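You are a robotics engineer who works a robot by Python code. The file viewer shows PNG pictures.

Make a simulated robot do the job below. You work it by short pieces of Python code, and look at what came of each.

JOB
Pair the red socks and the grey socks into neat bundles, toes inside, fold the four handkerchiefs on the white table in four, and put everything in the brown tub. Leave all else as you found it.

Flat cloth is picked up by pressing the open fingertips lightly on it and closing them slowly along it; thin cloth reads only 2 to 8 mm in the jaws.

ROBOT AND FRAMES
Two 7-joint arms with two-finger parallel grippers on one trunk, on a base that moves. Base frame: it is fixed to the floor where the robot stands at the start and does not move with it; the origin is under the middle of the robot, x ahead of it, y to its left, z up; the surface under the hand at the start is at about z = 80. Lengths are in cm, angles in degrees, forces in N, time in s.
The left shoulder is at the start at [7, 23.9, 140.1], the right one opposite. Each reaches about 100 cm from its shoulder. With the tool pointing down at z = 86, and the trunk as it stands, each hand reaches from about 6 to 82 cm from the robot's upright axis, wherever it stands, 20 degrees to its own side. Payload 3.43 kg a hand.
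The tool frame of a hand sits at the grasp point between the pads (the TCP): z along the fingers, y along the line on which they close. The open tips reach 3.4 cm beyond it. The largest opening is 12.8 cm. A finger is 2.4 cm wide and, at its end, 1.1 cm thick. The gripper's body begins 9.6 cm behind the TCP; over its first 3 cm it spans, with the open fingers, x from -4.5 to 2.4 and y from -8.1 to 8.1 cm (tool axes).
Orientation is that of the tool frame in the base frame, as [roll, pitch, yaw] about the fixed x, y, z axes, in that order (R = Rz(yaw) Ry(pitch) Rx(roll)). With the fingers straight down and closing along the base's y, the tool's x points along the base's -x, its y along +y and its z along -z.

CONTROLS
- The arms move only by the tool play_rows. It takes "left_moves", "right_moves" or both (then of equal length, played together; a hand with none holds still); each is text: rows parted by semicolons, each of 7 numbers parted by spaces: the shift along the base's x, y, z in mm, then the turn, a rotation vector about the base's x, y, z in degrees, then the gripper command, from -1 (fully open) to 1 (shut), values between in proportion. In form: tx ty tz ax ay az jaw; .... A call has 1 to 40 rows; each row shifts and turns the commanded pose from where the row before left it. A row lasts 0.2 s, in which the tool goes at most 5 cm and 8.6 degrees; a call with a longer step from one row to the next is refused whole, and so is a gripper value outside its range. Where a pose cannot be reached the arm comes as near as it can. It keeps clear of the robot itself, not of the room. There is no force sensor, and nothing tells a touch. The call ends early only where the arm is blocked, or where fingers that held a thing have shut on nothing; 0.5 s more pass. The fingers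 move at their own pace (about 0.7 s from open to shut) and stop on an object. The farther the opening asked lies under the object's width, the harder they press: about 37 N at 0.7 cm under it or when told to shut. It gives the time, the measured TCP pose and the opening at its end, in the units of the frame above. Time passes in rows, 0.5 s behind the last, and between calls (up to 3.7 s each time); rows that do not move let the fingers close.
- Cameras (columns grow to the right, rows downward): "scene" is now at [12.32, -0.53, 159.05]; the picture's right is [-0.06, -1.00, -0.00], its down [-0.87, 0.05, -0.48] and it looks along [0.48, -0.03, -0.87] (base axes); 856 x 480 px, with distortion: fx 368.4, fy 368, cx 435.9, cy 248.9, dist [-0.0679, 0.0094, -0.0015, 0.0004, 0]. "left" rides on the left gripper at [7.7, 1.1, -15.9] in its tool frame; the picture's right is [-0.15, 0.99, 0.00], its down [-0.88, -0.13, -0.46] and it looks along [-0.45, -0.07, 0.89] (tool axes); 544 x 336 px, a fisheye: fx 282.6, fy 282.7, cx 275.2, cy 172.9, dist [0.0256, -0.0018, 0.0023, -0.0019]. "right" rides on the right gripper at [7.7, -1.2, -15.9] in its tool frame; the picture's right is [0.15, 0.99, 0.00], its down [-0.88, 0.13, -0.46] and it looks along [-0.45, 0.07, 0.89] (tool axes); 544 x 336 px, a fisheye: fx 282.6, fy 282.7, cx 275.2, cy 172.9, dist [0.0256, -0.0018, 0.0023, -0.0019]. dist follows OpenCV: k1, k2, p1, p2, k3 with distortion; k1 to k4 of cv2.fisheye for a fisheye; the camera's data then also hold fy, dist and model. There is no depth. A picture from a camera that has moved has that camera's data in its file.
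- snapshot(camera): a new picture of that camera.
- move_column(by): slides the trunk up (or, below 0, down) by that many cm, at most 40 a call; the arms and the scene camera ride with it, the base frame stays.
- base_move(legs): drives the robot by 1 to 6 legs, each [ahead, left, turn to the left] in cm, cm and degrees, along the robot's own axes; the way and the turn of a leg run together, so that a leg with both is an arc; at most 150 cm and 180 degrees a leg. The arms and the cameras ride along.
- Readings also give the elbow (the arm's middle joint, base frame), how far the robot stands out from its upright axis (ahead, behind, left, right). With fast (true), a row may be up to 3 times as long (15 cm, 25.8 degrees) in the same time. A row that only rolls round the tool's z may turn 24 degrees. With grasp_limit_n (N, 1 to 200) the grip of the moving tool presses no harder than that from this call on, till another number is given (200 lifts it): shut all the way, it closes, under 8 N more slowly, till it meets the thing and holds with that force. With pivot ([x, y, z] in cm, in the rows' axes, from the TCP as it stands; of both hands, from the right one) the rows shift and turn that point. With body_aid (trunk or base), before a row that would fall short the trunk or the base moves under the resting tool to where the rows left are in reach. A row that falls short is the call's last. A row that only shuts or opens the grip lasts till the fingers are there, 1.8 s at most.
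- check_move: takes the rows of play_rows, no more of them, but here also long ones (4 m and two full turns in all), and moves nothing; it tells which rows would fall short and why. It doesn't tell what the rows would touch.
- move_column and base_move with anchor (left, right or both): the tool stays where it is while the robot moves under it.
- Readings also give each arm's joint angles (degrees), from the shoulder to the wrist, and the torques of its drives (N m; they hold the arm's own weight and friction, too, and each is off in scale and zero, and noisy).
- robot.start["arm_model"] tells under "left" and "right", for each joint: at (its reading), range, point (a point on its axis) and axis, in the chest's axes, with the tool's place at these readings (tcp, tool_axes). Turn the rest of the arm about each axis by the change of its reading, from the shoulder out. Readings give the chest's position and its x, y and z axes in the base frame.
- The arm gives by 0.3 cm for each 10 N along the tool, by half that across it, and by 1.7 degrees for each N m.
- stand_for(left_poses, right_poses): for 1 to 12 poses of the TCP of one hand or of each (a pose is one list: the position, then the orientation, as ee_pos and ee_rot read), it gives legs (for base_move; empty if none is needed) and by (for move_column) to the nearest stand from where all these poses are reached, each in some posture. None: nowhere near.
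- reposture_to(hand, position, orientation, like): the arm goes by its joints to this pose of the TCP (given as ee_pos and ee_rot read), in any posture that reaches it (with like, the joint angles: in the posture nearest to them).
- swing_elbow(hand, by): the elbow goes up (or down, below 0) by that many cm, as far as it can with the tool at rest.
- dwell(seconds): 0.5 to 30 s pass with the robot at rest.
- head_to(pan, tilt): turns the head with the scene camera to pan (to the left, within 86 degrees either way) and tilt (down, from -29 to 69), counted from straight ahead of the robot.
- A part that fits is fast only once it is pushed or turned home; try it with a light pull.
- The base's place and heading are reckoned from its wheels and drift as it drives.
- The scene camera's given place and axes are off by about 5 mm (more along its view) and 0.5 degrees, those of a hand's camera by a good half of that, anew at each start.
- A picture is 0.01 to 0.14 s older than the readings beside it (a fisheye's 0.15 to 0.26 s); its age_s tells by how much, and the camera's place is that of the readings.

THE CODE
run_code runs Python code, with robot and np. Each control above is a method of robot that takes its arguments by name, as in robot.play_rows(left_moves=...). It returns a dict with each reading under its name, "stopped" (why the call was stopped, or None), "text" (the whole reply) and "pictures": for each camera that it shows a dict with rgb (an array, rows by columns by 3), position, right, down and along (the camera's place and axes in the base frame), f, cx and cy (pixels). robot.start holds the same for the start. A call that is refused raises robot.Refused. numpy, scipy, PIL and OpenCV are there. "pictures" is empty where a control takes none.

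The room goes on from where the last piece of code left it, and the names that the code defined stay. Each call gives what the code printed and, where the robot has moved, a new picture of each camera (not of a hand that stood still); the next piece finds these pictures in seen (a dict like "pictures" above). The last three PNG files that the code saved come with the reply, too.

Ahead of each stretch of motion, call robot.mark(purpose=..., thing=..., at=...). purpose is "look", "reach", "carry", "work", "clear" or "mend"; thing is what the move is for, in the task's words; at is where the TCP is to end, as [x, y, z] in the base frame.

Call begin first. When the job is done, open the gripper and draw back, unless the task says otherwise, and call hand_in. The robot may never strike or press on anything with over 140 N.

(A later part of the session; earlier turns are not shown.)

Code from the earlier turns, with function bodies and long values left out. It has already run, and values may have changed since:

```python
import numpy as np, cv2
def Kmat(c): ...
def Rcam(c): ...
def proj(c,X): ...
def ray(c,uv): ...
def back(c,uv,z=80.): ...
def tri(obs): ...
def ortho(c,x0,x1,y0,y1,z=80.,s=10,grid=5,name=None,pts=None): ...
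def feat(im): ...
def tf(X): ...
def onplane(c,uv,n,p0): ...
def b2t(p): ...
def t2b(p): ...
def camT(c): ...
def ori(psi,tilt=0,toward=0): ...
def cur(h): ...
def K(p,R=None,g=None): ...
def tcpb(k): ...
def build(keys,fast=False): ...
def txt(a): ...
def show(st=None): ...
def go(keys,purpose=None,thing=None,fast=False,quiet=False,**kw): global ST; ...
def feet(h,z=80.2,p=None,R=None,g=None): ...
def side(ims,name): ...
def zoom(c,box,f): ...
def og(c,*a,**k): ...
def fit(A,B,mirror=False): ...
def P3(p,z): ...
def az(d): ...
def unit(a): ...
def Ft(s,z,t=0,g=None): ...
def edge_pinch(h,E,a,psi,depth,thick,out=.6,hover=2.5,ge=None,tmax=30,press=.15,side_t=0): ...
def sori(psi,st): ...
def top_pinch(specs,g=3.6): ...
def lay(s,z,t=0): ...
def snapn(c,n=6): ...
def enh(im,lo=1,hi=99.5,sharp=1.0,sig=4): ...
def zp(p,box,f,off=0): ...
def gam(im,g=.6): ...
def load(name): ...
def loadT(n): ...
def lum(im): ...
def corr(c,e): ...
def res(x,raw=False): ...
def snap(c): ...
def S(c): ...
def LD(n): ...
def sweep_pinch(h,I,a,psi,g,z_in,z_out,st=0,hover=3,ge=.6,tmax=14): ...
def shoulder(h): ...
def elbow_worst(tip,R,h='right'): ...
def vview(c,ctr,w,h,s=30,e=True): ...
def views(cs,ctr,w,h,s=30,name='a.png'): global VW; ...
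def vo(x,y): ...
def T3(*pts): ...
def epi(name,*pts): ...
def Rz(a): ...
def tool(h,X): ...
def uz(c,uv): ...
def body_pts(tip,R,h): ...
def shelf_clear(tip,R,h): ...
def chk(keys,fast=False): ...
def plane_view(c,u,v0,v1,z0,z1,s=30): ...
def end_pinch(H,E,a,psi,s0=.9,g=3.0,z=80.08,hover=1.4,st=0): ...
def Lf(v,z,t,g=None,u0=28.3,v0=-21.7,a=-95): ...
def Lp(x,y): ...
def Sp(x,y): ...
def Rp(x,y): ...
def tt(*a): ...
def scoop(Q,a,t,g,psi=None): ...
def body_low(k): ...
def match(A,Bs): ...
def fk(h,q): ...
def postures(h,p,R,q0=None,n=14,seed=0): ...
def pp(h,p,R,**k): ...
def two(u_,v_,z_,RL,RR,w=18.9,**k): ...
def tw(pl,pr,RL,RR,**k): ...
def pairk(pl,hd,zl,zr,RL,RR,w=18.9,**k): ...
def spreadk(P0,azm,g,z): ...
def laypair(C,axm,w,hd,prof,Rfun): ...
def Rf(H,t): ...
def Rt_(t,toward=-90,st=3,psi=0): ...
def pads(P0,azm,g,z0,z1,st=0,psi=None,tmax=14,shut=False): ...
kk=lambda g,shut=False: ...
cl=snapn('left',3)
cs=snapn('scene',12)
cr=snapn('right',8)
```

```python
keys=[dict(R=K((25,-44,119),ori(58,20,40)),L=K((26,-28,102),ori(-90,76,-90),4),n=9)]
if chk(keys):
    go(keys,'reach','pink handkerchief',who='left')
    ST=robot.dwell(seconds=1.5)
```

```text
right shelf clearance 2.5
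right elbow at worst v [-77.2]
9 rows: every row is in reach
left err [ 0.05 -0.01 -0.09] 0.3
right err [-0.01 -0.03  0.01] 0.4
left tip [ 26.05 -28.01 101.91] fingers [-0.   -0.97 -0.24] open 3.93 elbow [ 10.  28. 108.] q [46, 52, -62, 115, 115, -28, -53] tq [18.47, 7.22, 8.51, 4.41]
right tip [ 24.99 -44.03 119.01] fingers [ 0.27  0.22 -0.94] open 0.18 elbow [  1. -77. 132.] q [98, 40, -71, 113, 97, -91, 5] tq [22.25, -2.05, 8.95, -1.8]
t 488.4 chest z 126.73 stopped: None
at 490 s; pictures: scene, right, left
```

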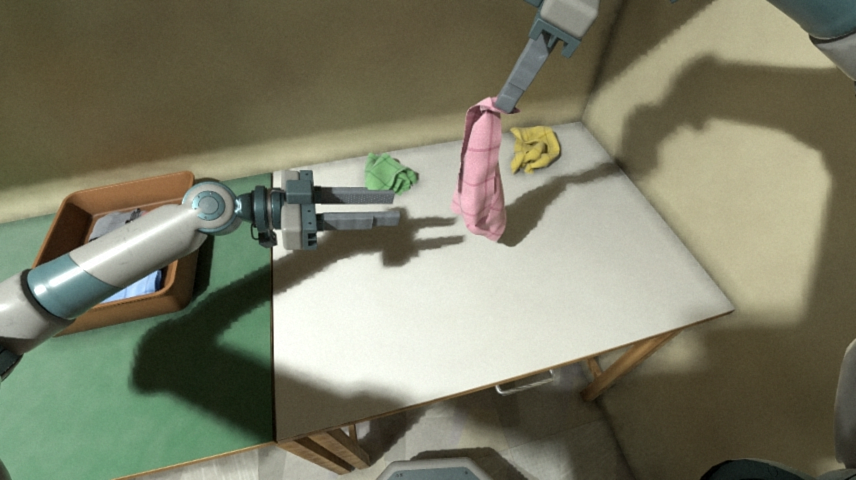

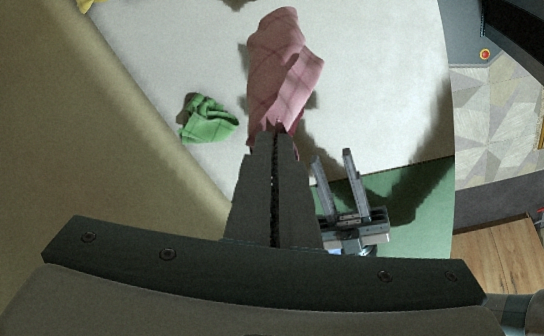

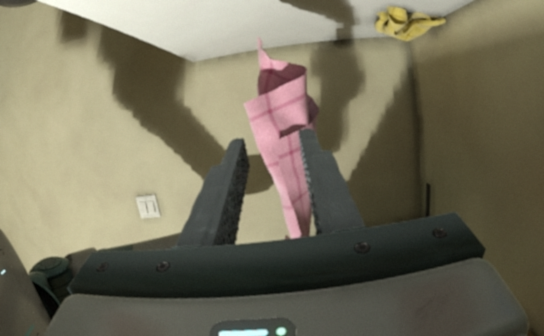

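```python
cl=snapn('left',3);cs=snapn('scene',3);cr=snapn('right',3)
views([cs,cl],(26,-41,101),18,26,38)
```

```text
at 490 s; pictures: a.png
```

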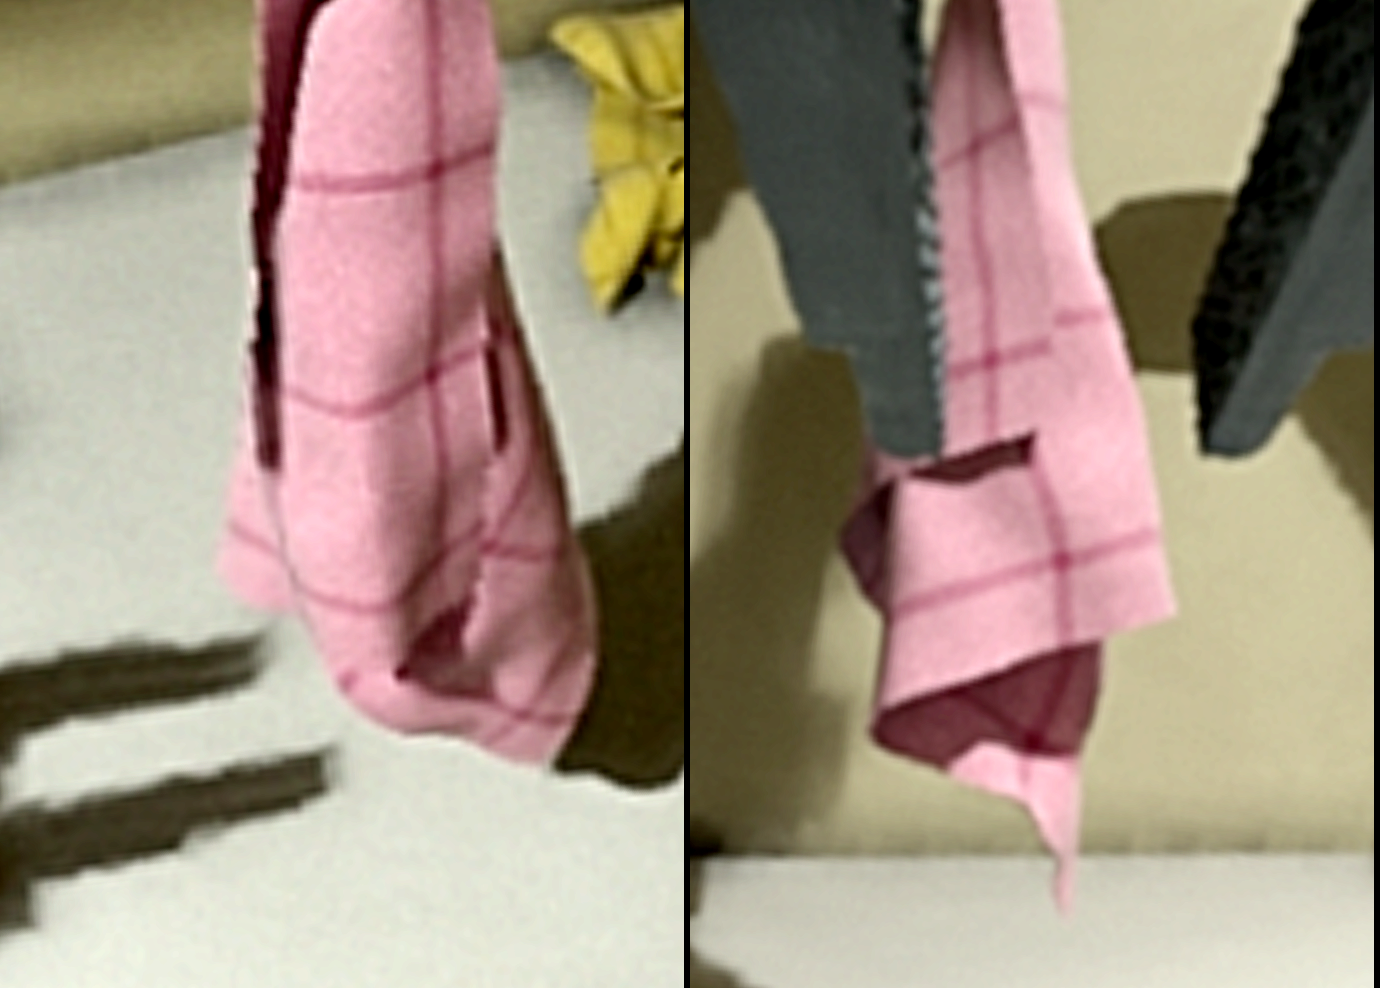

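```python
D=T3((550,768),(1065,915))
T3((535,718),(1050,840))
T3((440,738),(1020,800))
T3((375,728),(945,775))
T3((595,655),(1080,755))
views([cs,cl,cr],D+[0,0,2],10,10,50)
```

```text
[ 24.7 -47.3  88.3] [0.5, 0.7]
[ 25.1 -46.8  90.6] [1.1, 1.5]
[ 25.5 -43.7  91.9] [5.2, 7.8]
[ 27.  -42.   92.5] [8.7, 13.7]
[ 24.3 -48.2  93.2] [0.4, 0.6]
at 490 s; pictures: a.png
```

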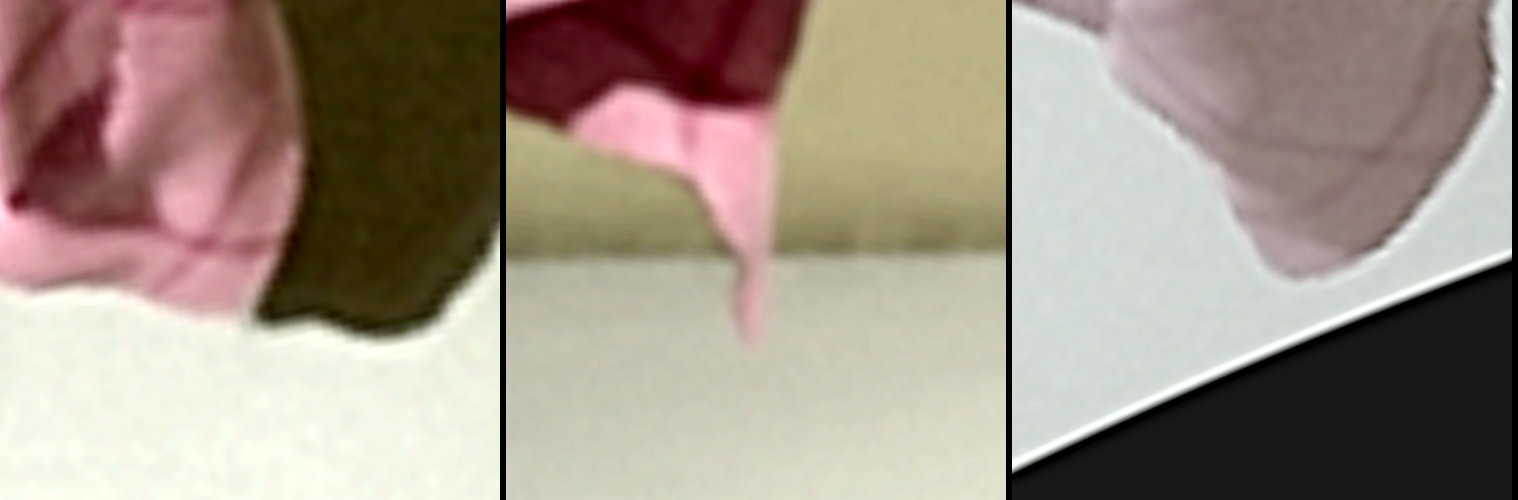

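```python
sh=np.array([-3,0,5.]);p,R=cur('right');Dn=D+sh
RLg=ori(-90,80,-90)
keys=[dict(R=K(p+sh*.5),L=K(Dn+[1,16,3.5],RLg,3.6),n=4),dict(R=K(p+sh),L=K(Dn+[.1,7,2.0],RLg,3.6),n=5)]
if chk(keys):
    go(keys,'reach','pink handkerchief',who='left')
    ST=robot.dwell(seconds=.7)
    cl=snapn('left',1);cs=snapn('scene',1);cr=snapn('right',1)
    views([cs,cl,cr],Dn+[0,1,2],12,12,44)
```

```text
right shelf clearance 2.0
right elbow at worst v [-77.5, -77.6]
9 rows: every row is in reach
left err [ 0.01  0.02 -0.01] 0.1
right err [-0.02 -0.02  0.01] 0.0
left tip [ 21.79 -40.23  95.32] fingers [ 0.   -0.98 -0.18] open 3.63 elbow [ 13.  19. 103.] q [46, 38, -75, 111, 99, -13, -46] tq [19.48, 4.62, 8.09, 5.02]
right tip [ 21.95 -44.07 124.02] fingers [ 0.26  0.22 -0.94] open 0.18 elbow [ -0. -77. 136.] q [103, 41, -69, 114, 103, -94, 8] tq [21.56, -3.5, 8.1, -2.87]
t 492.6 chest z 126.65 stopped: None
at 494 s; pictures: scene, right, left, a.png
```

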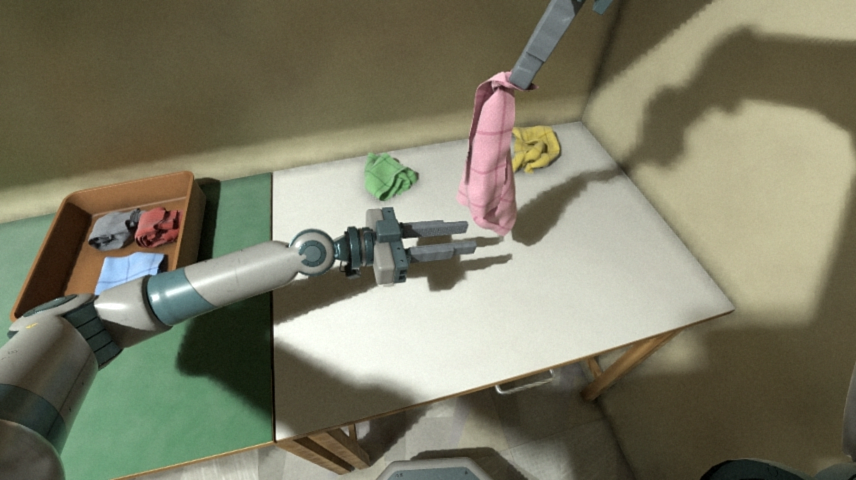

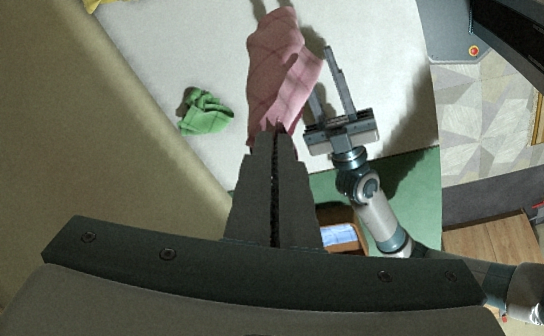

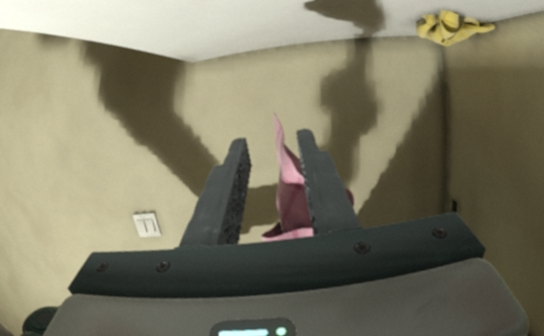

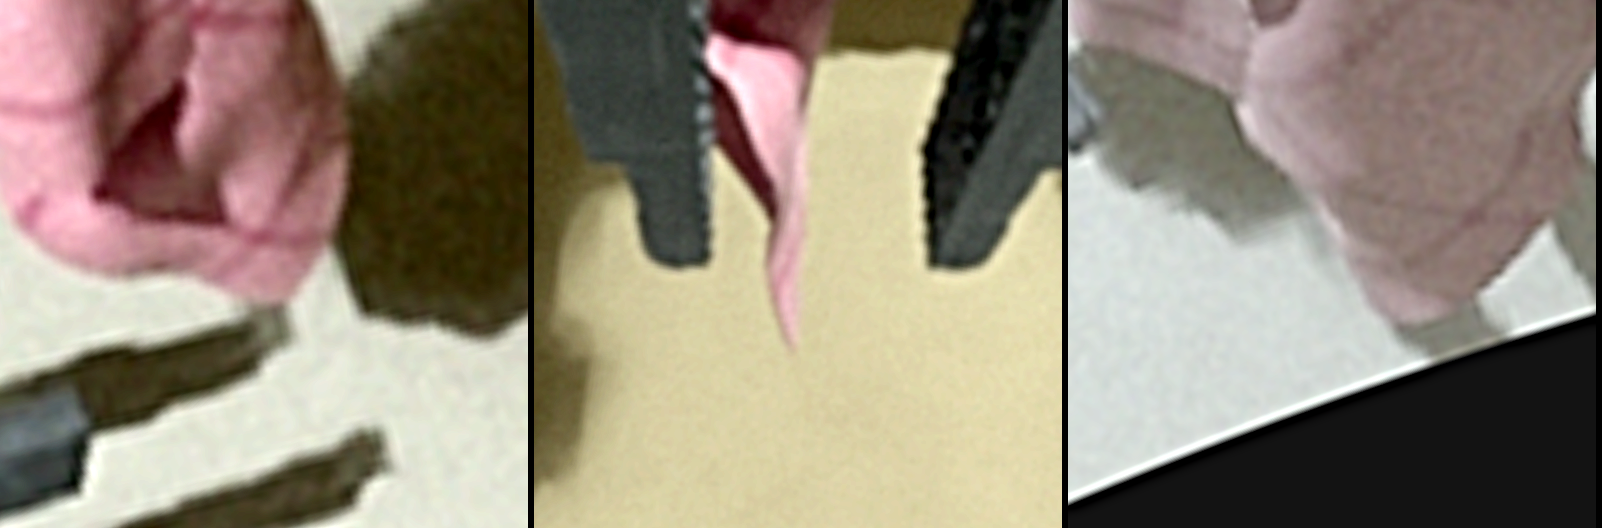

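```python
D=T3((285,305),(793,352))
G=D+[.1,-.9,1.0]
keys=[dict(L=K(G+[0,3,.5]),v=2),dict(L=K(G),v=1.5),dict(L=K(None,None,0),n=3),dict(n=1)]
if chk(keys):
    go(keys,'reach','pink handkerchief')
    cl=snapn('left',1);cs=snapn('scene',1);cr=snapn('right',1)
    views([cs,cl,cr],D+[0,1,2],12,12,44)
```

```text
[ 21.8 -46.9  93.4] [0.1, 0.1]
9 rows: every row is in reach
left err [ 0.05 -0.03 -0.01] 0.4
left tip [ 21.93 -47.81  94.39] fingers [ 0.   -0.98 -0.17] open 0.18 elbow [ 15.  12. 101.] q [49, 28, -78, 104, 85, -12, -33] tq [22.45, 1.22, 7.86, 5.23]
right tip [ 21.96 -44.11 124.01] fingers [ 0.26  0.22 -0.94] open 0.18 elbow [ -0. -77. 136.] q [103, 41, -69, 114, 103, -94, 8] tq [21.88, -3.47, 8.06, -2.64]
t 496.5 chest z 126.66 stopped: None
at 497 s; pictures: scene, left, a.png
```

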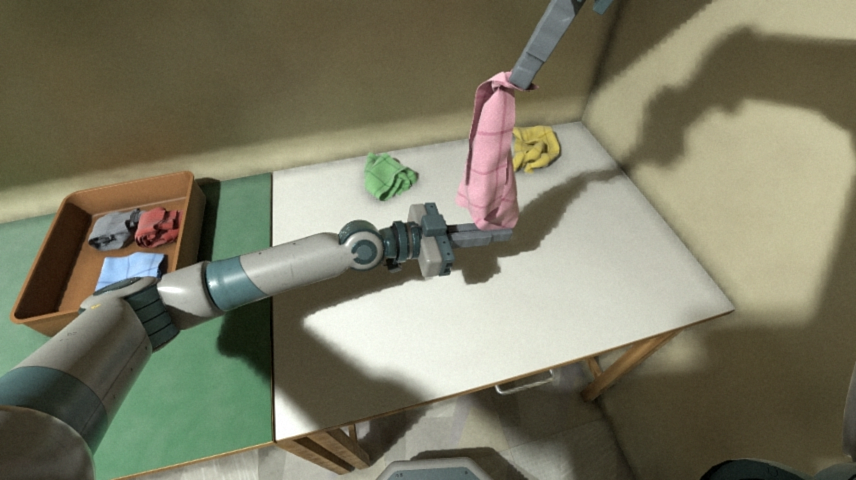

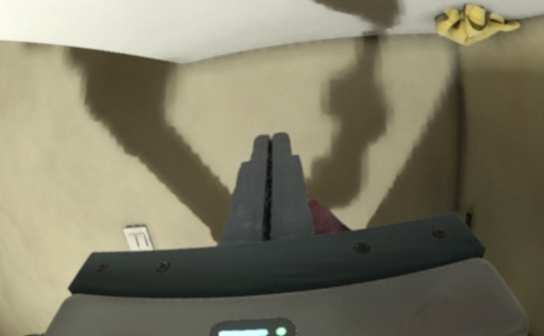

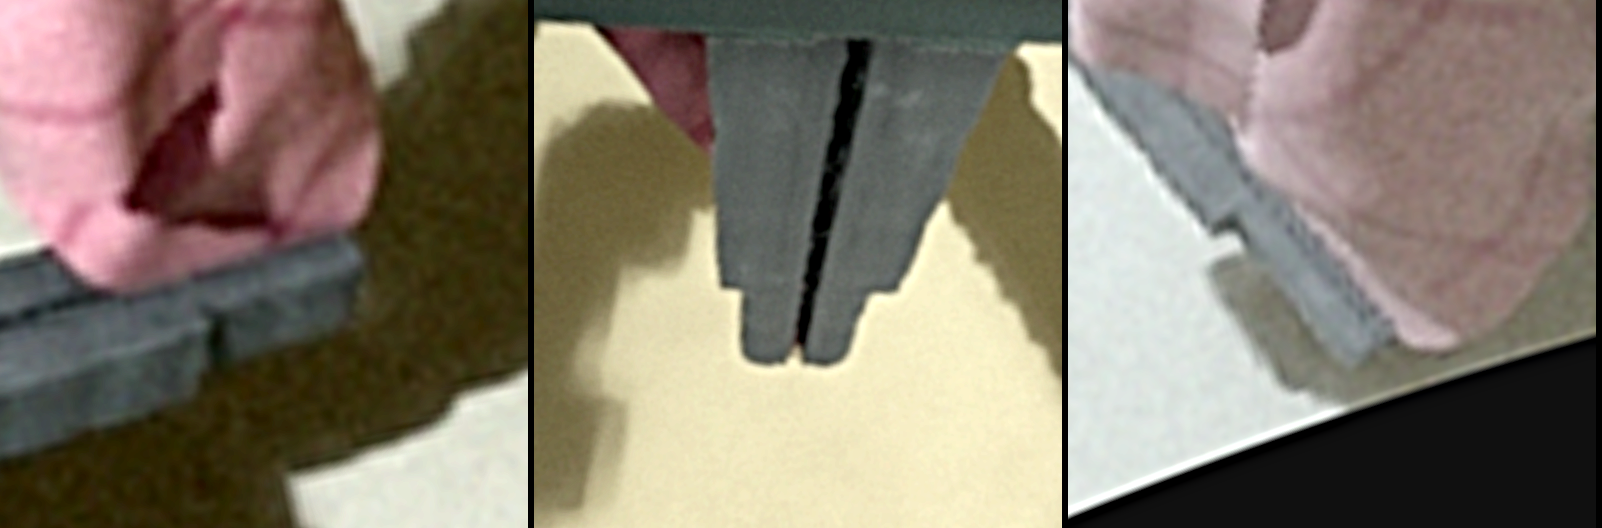

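```python
keys=[dict(L=K((22,-34,101),ori(-90,60,-88)),R=K((21,-47,118),ori(62,28,52)),v=3.5),
      dict(L=K((22,-27,111),ori(-90,36,-70)),R=K((21,-47,108),ori(68,46,64)),v=3.5),
      dict(L=K((22,-26,119),ori(-90,20,-35)),R=K((21,-41,101),ori(72,62,72)),v=3),
      dict(R=K((21,-41,100.5),ori(74,68,74),4),n=2),dict(R=K((20,-44,99.5),ori(76,74,76),4),n=3)]
pp('right',*keys[-1]['R'][:2]);pp('left',*keys[2]['L'][:2])
if chk(keys):
    go(keys,'work','pink handkerchief',who='left')
    ST=robot.dwell(seconds=1.5)
```

```text
right [ 20.  -44.   99.5]
    [-15. -64.  90.] [19, 21, 3, 106, 97, -94, -55]
    [-18. -82. 106.] [34, 55, -44, 106, 128, -53, -72]
    [-14. -85. 118.] [68, 62, -92, 106, 160, -39, -98]
left [ 22. -26. 119.]
    [ 25.   8. 130.] [93, 24, -61, 123, 89, -109, 17]
    [ 24.  10. 134.] [99, 27, -69, 123, 91, -101, 18]
    [ 22.  12. 138.] [106, 29, -78, 123, 94, -93, 17]
left shelf clearance 5.7
right shelf clearance 4.4
right elbow at worst v [-82.7, -86.0, -84.9, -84.8, -85.3]
18 rows: every row is in reach
left err [-0.09  0.07 -0.02] 0.2
right err [ 0.    0.15 -0.  ] 0.2
left tip [ 21.91 -25.93 118.98] fingers [ 0.28 -0.2  -0.94] open 0.18 elbow [ 23.  11. 136.] q [102, 28, -73, 124, 93, -97, 18] tq [22.52, -0.74, 7.93, -3.13]
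right tip [ 20.   -43.85  99.5 ] fingers [ 0.23  0.93 -0.28] open 3.93 elbow [-17. -83. 108.] q [40, 57, -52, 108, 132, -49, -75] tq [17.31, 10.1, 8.52, 3.7]
t 502.0 chest z 126.68 stopped: None
at 504 s; pictures: scene, right, left
```

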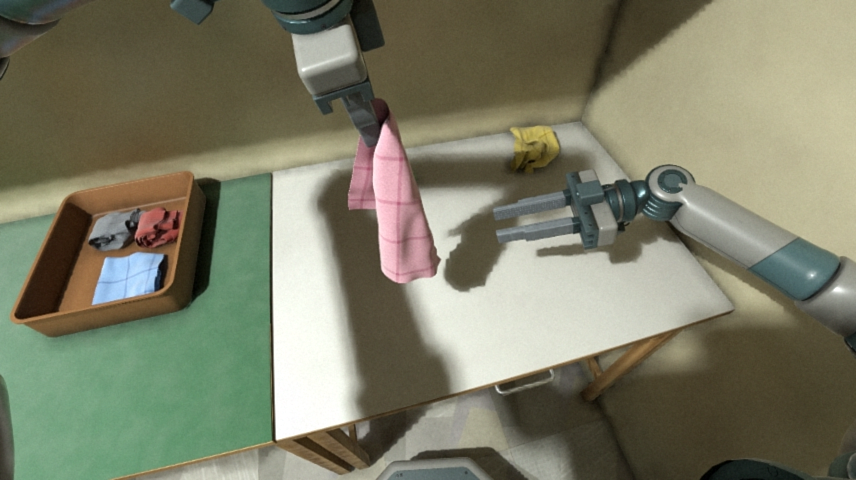

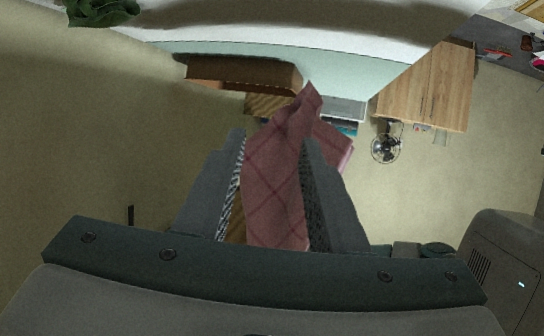

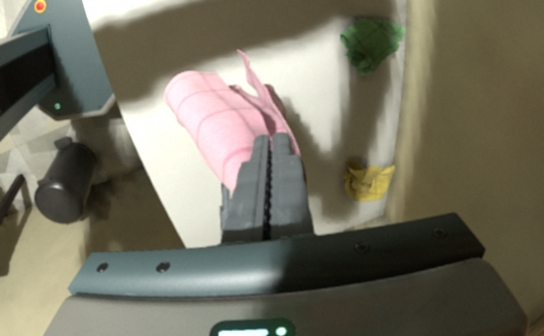

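```python
cl=snapn('left',3);cs=snapn('scene',3);cr=snapn('right',3)
cr2=dict(cr);cr2['rgb']=gam(cr['rgb'],.7)
views([cs,cr2,cl],(21,-27,103),22,40,24)
```

```text
at 506 s; pictures: a.png
```

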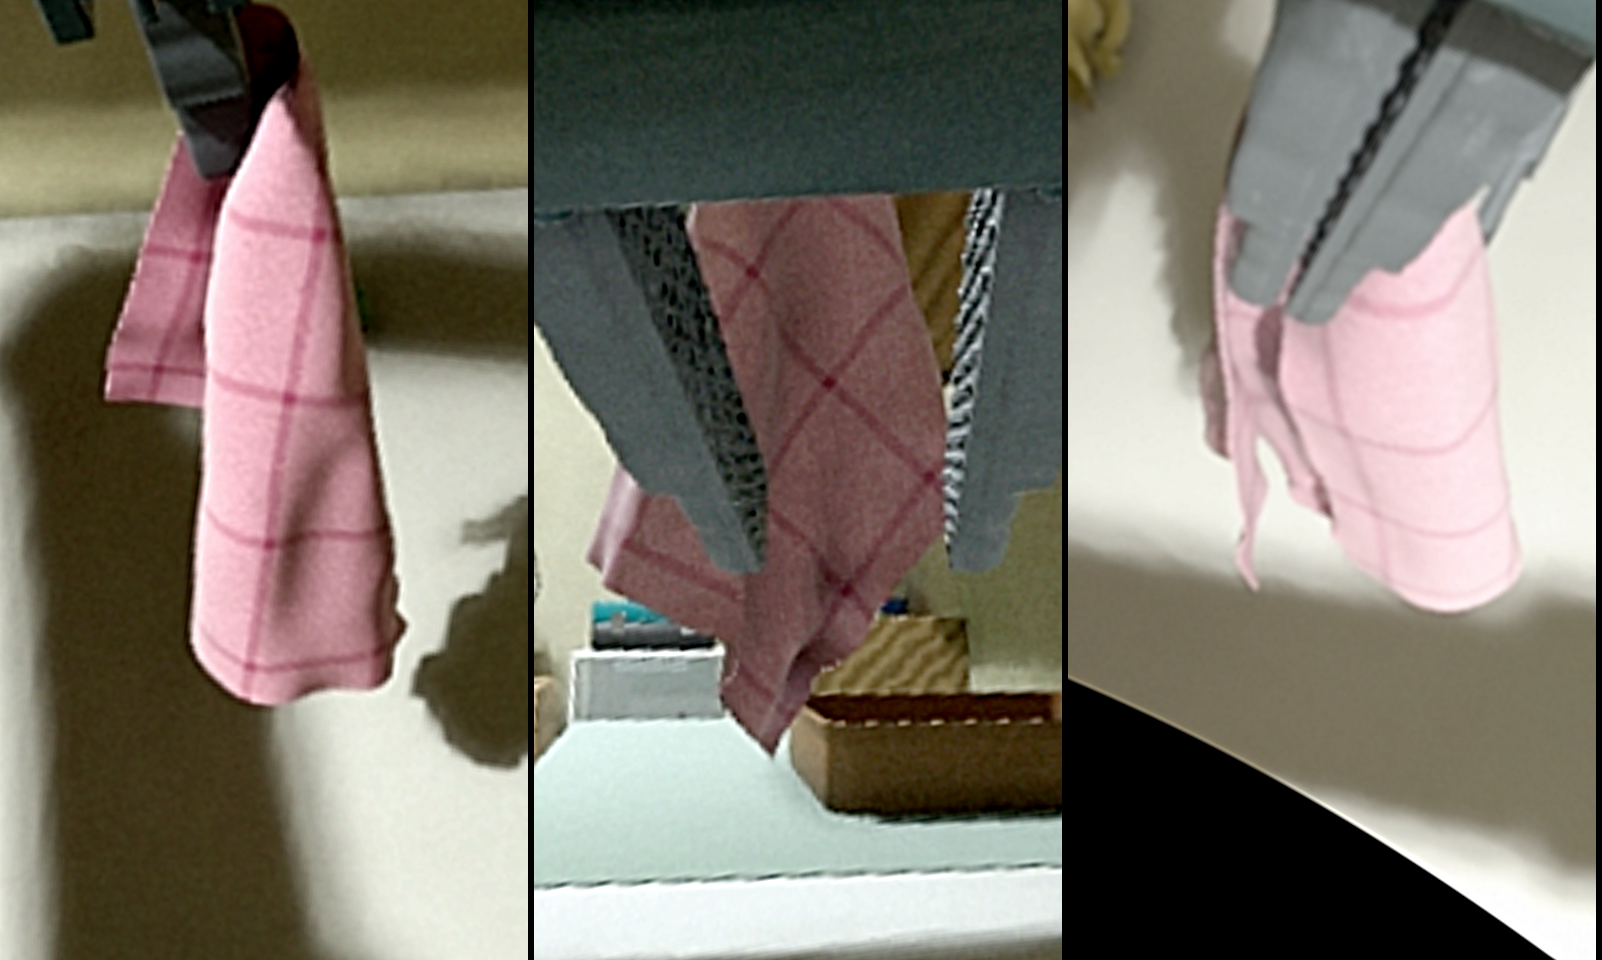

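```python
E=T3((107,400),(1256,588))
T3((160,370),(1258,520))
T3((195,256),(1245,400))
F=T3((380,686),(603,580))
T3((250,667),(1385,575))
T3((270,545),(1360,498))
T3((290,398),(1340,425))
T3((405,630),(772,757))
print(cur('left')[0])
side([enh(zoom(cs,(335,90,455,300),4.6)),gam(enh(zoom(cr,(230,70,370,260),5)),.7)],'b.png')
```

```text
[ 22.1 -20.9 107.2] [0.0, 0.0]
[ 22.6 -23.  108.2] [0.1, 0.2]
[ 23.  -24.7 113.6] [0.8, 1.2]
[ 13.4 -31.   98.7] [0.5, 0.8]
[ 18.  -26.1  93.7] [0.2, 0.2]
[ 19.8 -27.3 100.3] [1.2, 1.4]
[ 20.9 -27.8 107.6] [2.1, 2.7]
[ 19.5 -33.5  93. ] [1.4, 2.3]
[ 21.93493948 -25.99024507 119.01486644]
at 506 s; pictures: b.png
```

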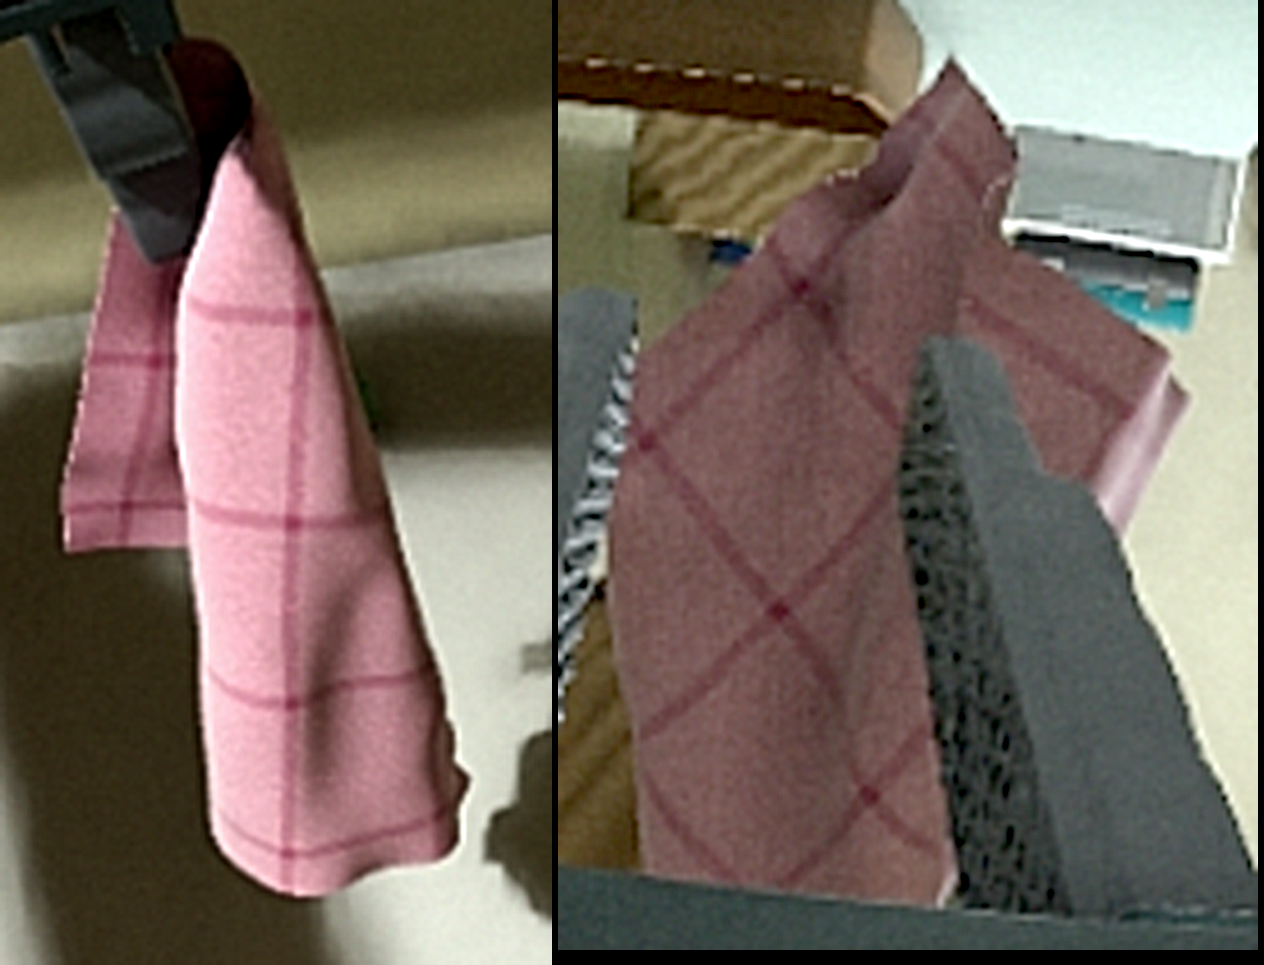

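```python
keys=[dict(L=K((22,-26,117),ori(-150,17,-25)),R=K((20,-44,100),ori(78,74,78),3.5)),dict(L=K((22,-26,115),ori(-210,15,-5)),R=K((20,-44,101),ori(82,75,82),3.2)),dict(L=K((22,-26,114),ori(-270,15,10)),R=K((20.5,-42,102.5),ori(85,76,85),3))]
print(chk(keys))
q=None
for k in keys:
    o=postures('left',k['L'][0],k['L'][1],q0=q);q=o[len(o)//2][1] if o else q
    print([(np.round(e).tolist(),np.round(x).astype(int).tolist()) for e,x in (o[:1]+o[-1:])])
```

```text
left shelf clearance 3.3
right elbow at worst v [-85.2, -84.7, -83.9]
24 rows: every row is in reach
True
[([25.0, 7.0, 130.0], [93, 23, -65, 122, 89, -110, -42]), ([23.0, 10.0, 138.0], [106, 27, -81, 122, 94, -94, -43])]
[([25.0, 5.0, 130.0], [93, 21, -69, 120, 89, -112, -102]), ([23.0, 7.0, 138.0], [106, 23, -84, 120, 94, -97, -102])]
[([25.0, 4.0, 130.0], [93, 19, -71, 118, 89, -114, -161]), ([23.0, 5.0, 138.0], [106, 21, -86, 118, 94, -99, -162])]
at 506 s; pictures: scene
```

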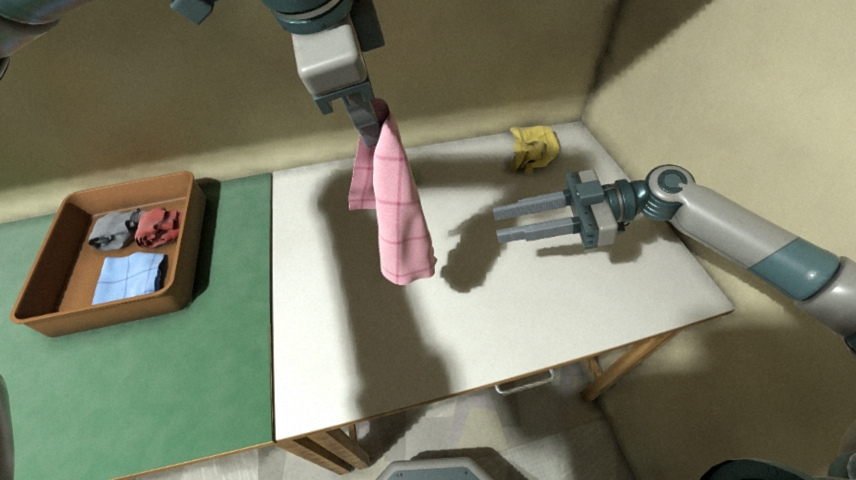

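```python
keys=[dict(L=K((21.5,-26,115.5),ori(-150,16,-25)),R=K((20,-44,99.5),ori(78,74,78),3.5)),dict(L=K((21.5,-26,113.5),ori(-210,14,-5)),R=K((20,-44,100),ori(82,75,82),3.2)),dict(L=K((21.5,-26,112.5),ori(-272,14,10)),R=K((20.5,-41,101.5),ori(85,76,85),3))]
if chk(keys):
    go(keys,'reach','pink handkerchief',who='right')
    ST=robot.dwell(seconds=1.0)
```

```text
left shelf clearance 3.7
right elbow at worst v [-85.1, -84.6, -83.5]
24 rows: every row is in reach
left err [-0.02  0.03 -0.02] 0.5
right err [ 0.05 -0.02  0.02] 0.3
left tip [ 21.48 -25.97 112.48] fingers [ 0.23  0.05 -0.97] open 0.18 elbow [ 24.   6. 137.] q [104, 21, -85, 120, 94, -100, -162] tq [23.7, -0.04, 8.15, -2.08]
right tip [ 20.55 -41.02 101.52] fingers [ 0.09  0.97 -0.24] open 3.04 elbow [-13. -81. 108.] q [44, 51, -53, 102, 134, -58, -76] tq [18.95, 7.81, 9.01, 3.65]
t 511.5 chest z 126.76 stopped: None
at 513 s; pictures: scene, right, left
```

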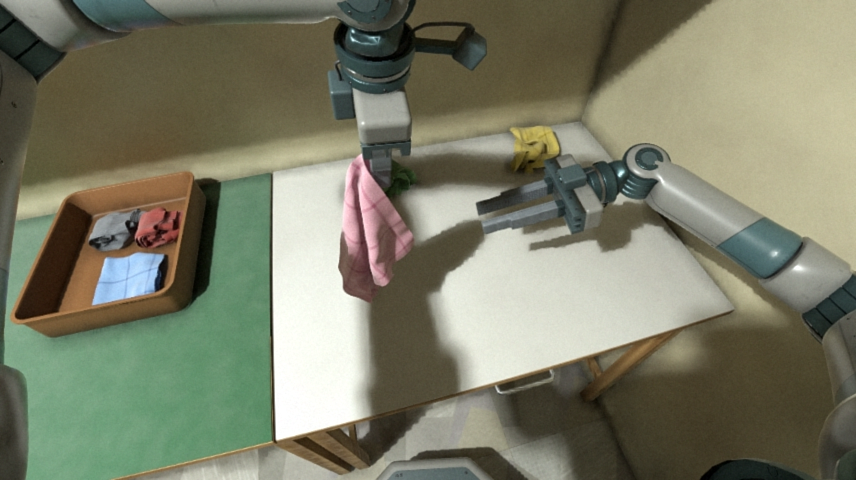

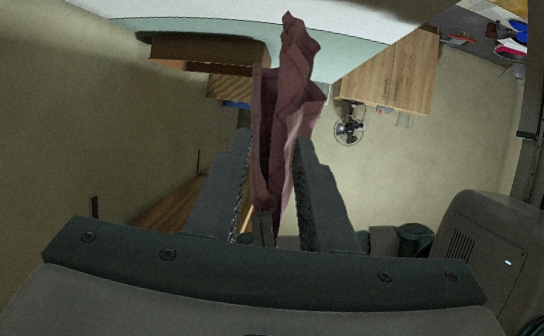

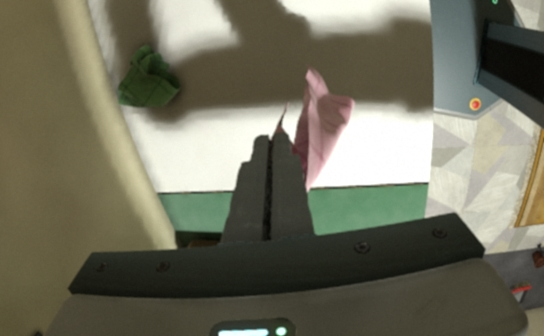

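```python
cl=snapn('left',3);cs=snapn('scene',3);cr=snapn('right',4)
cr2=dict(cr);cr2['rgb']=gam(cr['rgb'],.55)
views([cs,cr2,cl],(20.5,-28,102),16,24,34)
```

```text
at 514 s; pictures: a.png
```

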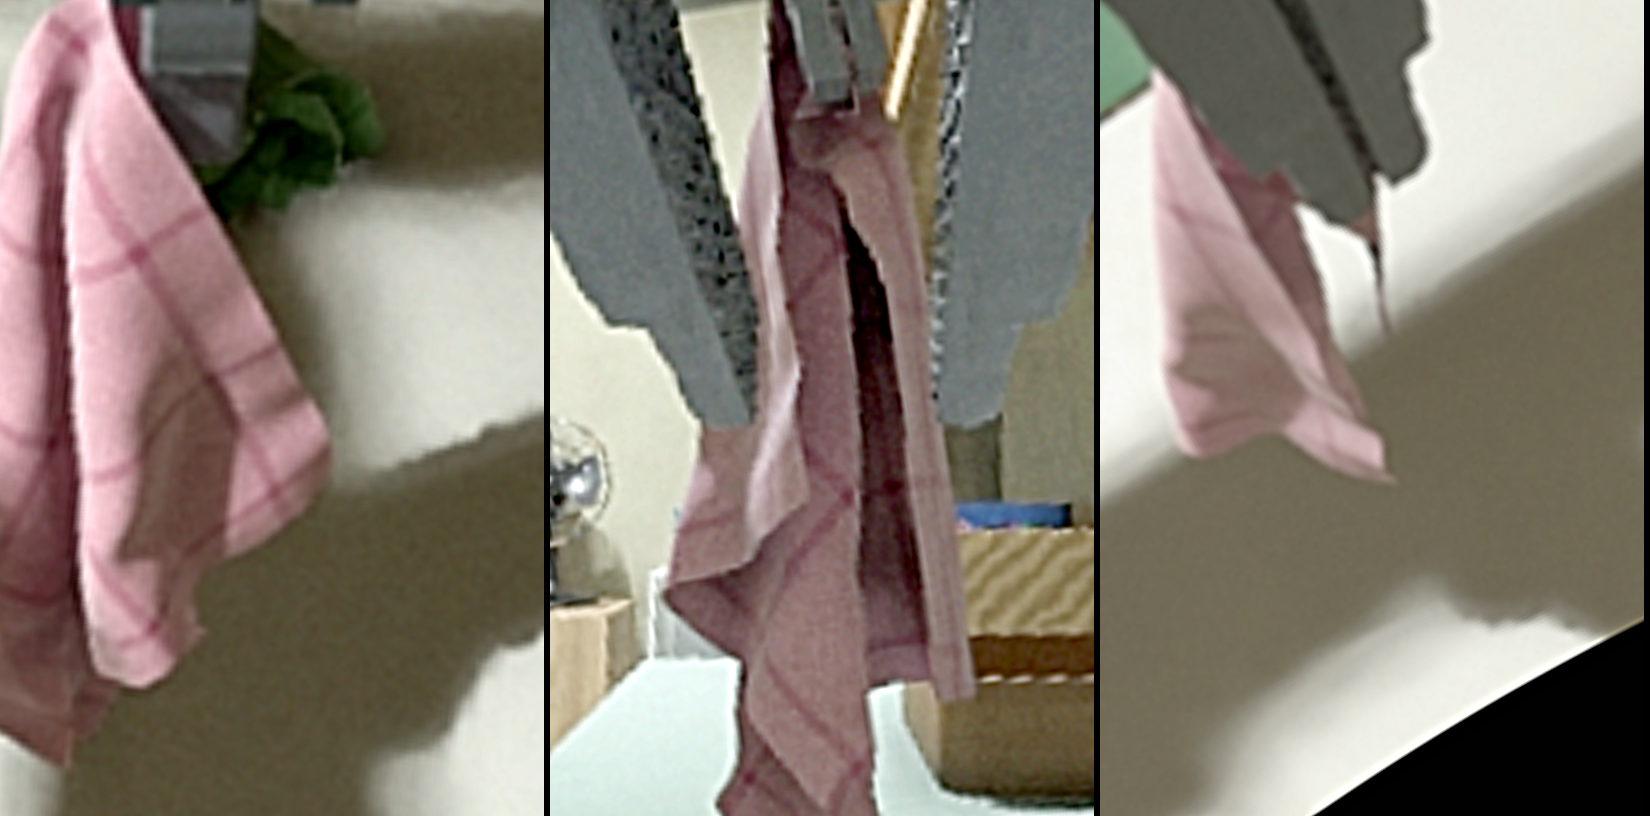

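```python
E=T3((328,475),(805,500),(1395,483))
T3((273,487),(768,505),(1340,442))
T3((328,420),(795,385),(1381,435))
T3((222,560),(748,548),(1283,432))
T3((218,378),(770,345))
F=T3((972,695),(1390,335))
```

```text
[ 20.  -29.7  99.3] [0.4, 0.3, 0.6]
[ 19.3 -27.8  99.4] [1.7, 3.6, 1.9]
[ 19.8 -29.2 102.5] [2.6, 0.9, 4.3]
[ 18.3 -26.1  97.9] [1.0, 0.1, 1.5]
[ 19.2 -26.3 104.4] [2.8, 3.3]
[ 25.  -24.1  93. ] [3.6, 3.3]
at 514 s; pictures: none, as the robot has not moved
```

```python
a=100;d3=np.r_[unit(a),0]
G=np.array([19.3,-27.6,99.8]);R=ori(a,76,a)
keys=[dict(R=K(G-d3*5+[-.2,0,1.0],R,2.8)),dict(R=K(G),v=1.4),dict(R=K(G,None,0),n=3),dict(n=1)]
if chk(keys):
    go(keys,'reach','pink handkerchief')
    cl=snapn('left',1);cs=snapn('scene',1);cr=snapn('right',1)
    views([cs,cl],(20,-28,101),14,16,44)
```

```text
right elbow at worst v [-78.0, -76.1, -76.1]
11 rows: every row is in reach
right err [ 0.02  0.05 -0.04] 0.2
left tip [ 21.47 -25.91 112.5 ] fingers [ 0.23  0.05 -0.97] open 0.18 elbow [ 24.   5. 137.] q [104, 21, -85, 120, 94, -100, -162] tq [23.43, -0.13, 8.3, -2.52]
right tip [ 19.32 -27.55  99.76] fingers [-0.17  0.95 -0.24] open 0.18 elbow [ -4. -73. 104.] q [50, 35, -62, 98, 129, -62, -74] tq [21.48, 2.5, 8.13, 4.3]
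t 516.8 chest z 126.65 stopped: None
at 517 s; pictures: scene, right, a.png
```

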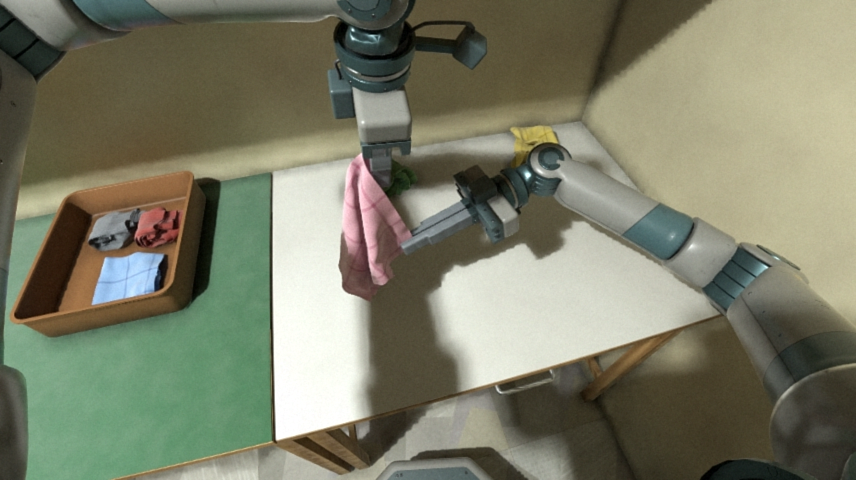

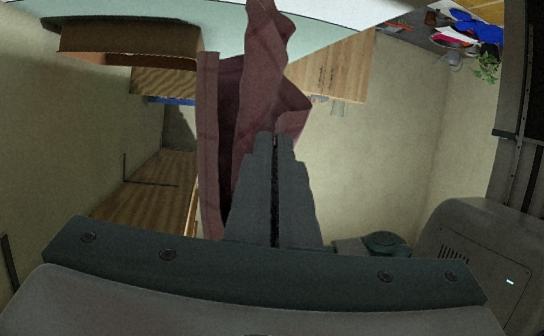

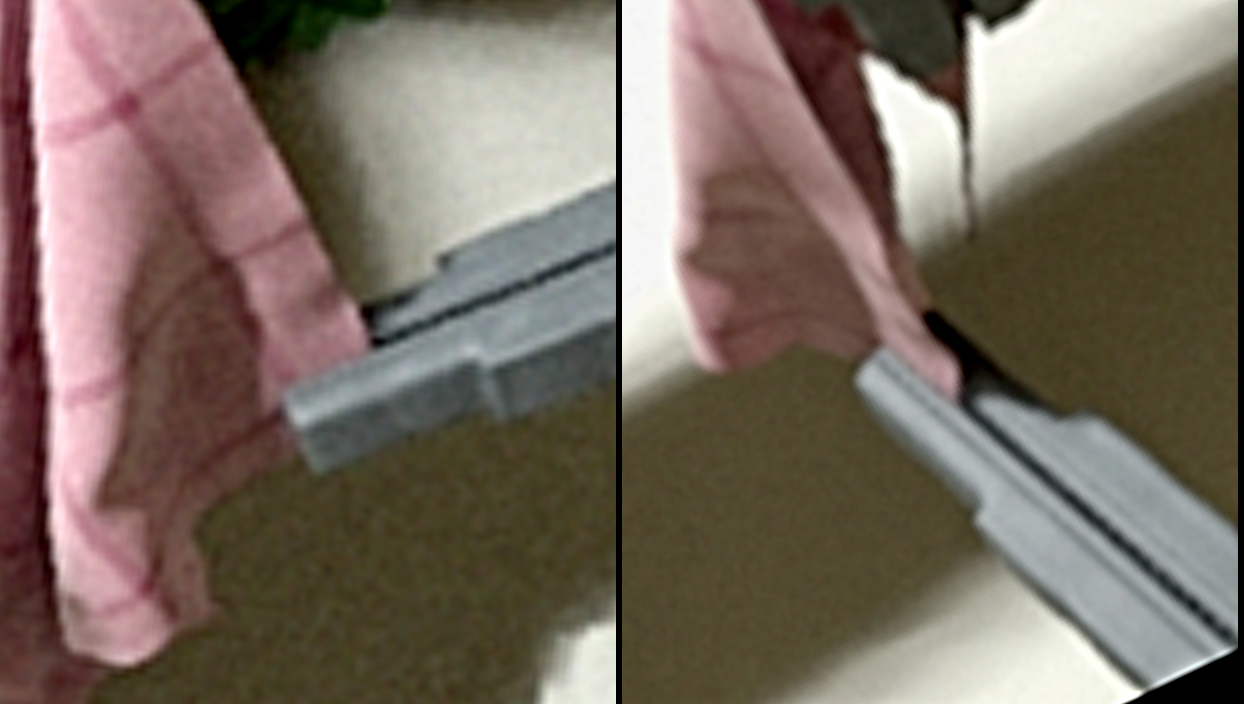

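```python
keys=[dict(L=K((20.5,-25,111),ori(-212,14,-15)),R=K((19,-32.5,103.5),ori(96,60,94))),dict(L=K((18.5,-24,109.5),ori(-152,14,-40)),R=K((17.5,-38.5,107.5),ori(93,42,88))),
      dict(L=K((16,-23,108),ori(-92,14,-65)),R=K((16,-43,110.5),ori(90,20,76)))]
pp('left',*keys[-1]['L'][:2],q0=[100,25,-75,124,93,-97,18])
if chk(keys):
    go(keys,'work','pink handkerchief')
    ST=robot.dwell(seconds=.5)
    cl=snapn('left',1);cs=snapn('scene',1);cr=snapn('right',1)
    views([cs,cl,cr],(16,-33,98),32,36,17)
```

```text
left [ 16. -23. 108.]
    [ 23.  11. 118.] [75, 28, -57, 134, 87, -109, 19]
    [ 23.  15. 130.] [94, 34, -80, 134, 91, -87, 20]
    [ 21.  16. 138.] [108, 35, -97, 134, 93, -72, 19]
left shelf clearance 7.8
right elbow at worst v [-80.0, -82.2, -80.7]
24 rows: every row is in reach
left err [-0.01  0.05 -0.02] 0.5
right err [-0.03 -0.01  0.03] 0.3
left tip [ 15.99 -22.95 107.98] fingers [ 0.1  -0.22 -0.97] open 0.18 elbow [ 23.  15. 131.] q [96, 35, -82, 135, 91, -85, 21] tq [21.14, -0.14, 7.37, -2.48]
right tip [ 15.97 -43.01 110.53] fingers [ 0.09  0.33 -0.94] open 0.18 elbow [ -3. -80. 128.] q [90, 47, -73, 124, 102, -84, -23] tq [21.14, -1.74, 8.64, -1.02]
t 522.5 chest z 126.78 stopped: None
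at 524 s; pictures: scene, right, left, a.png
```

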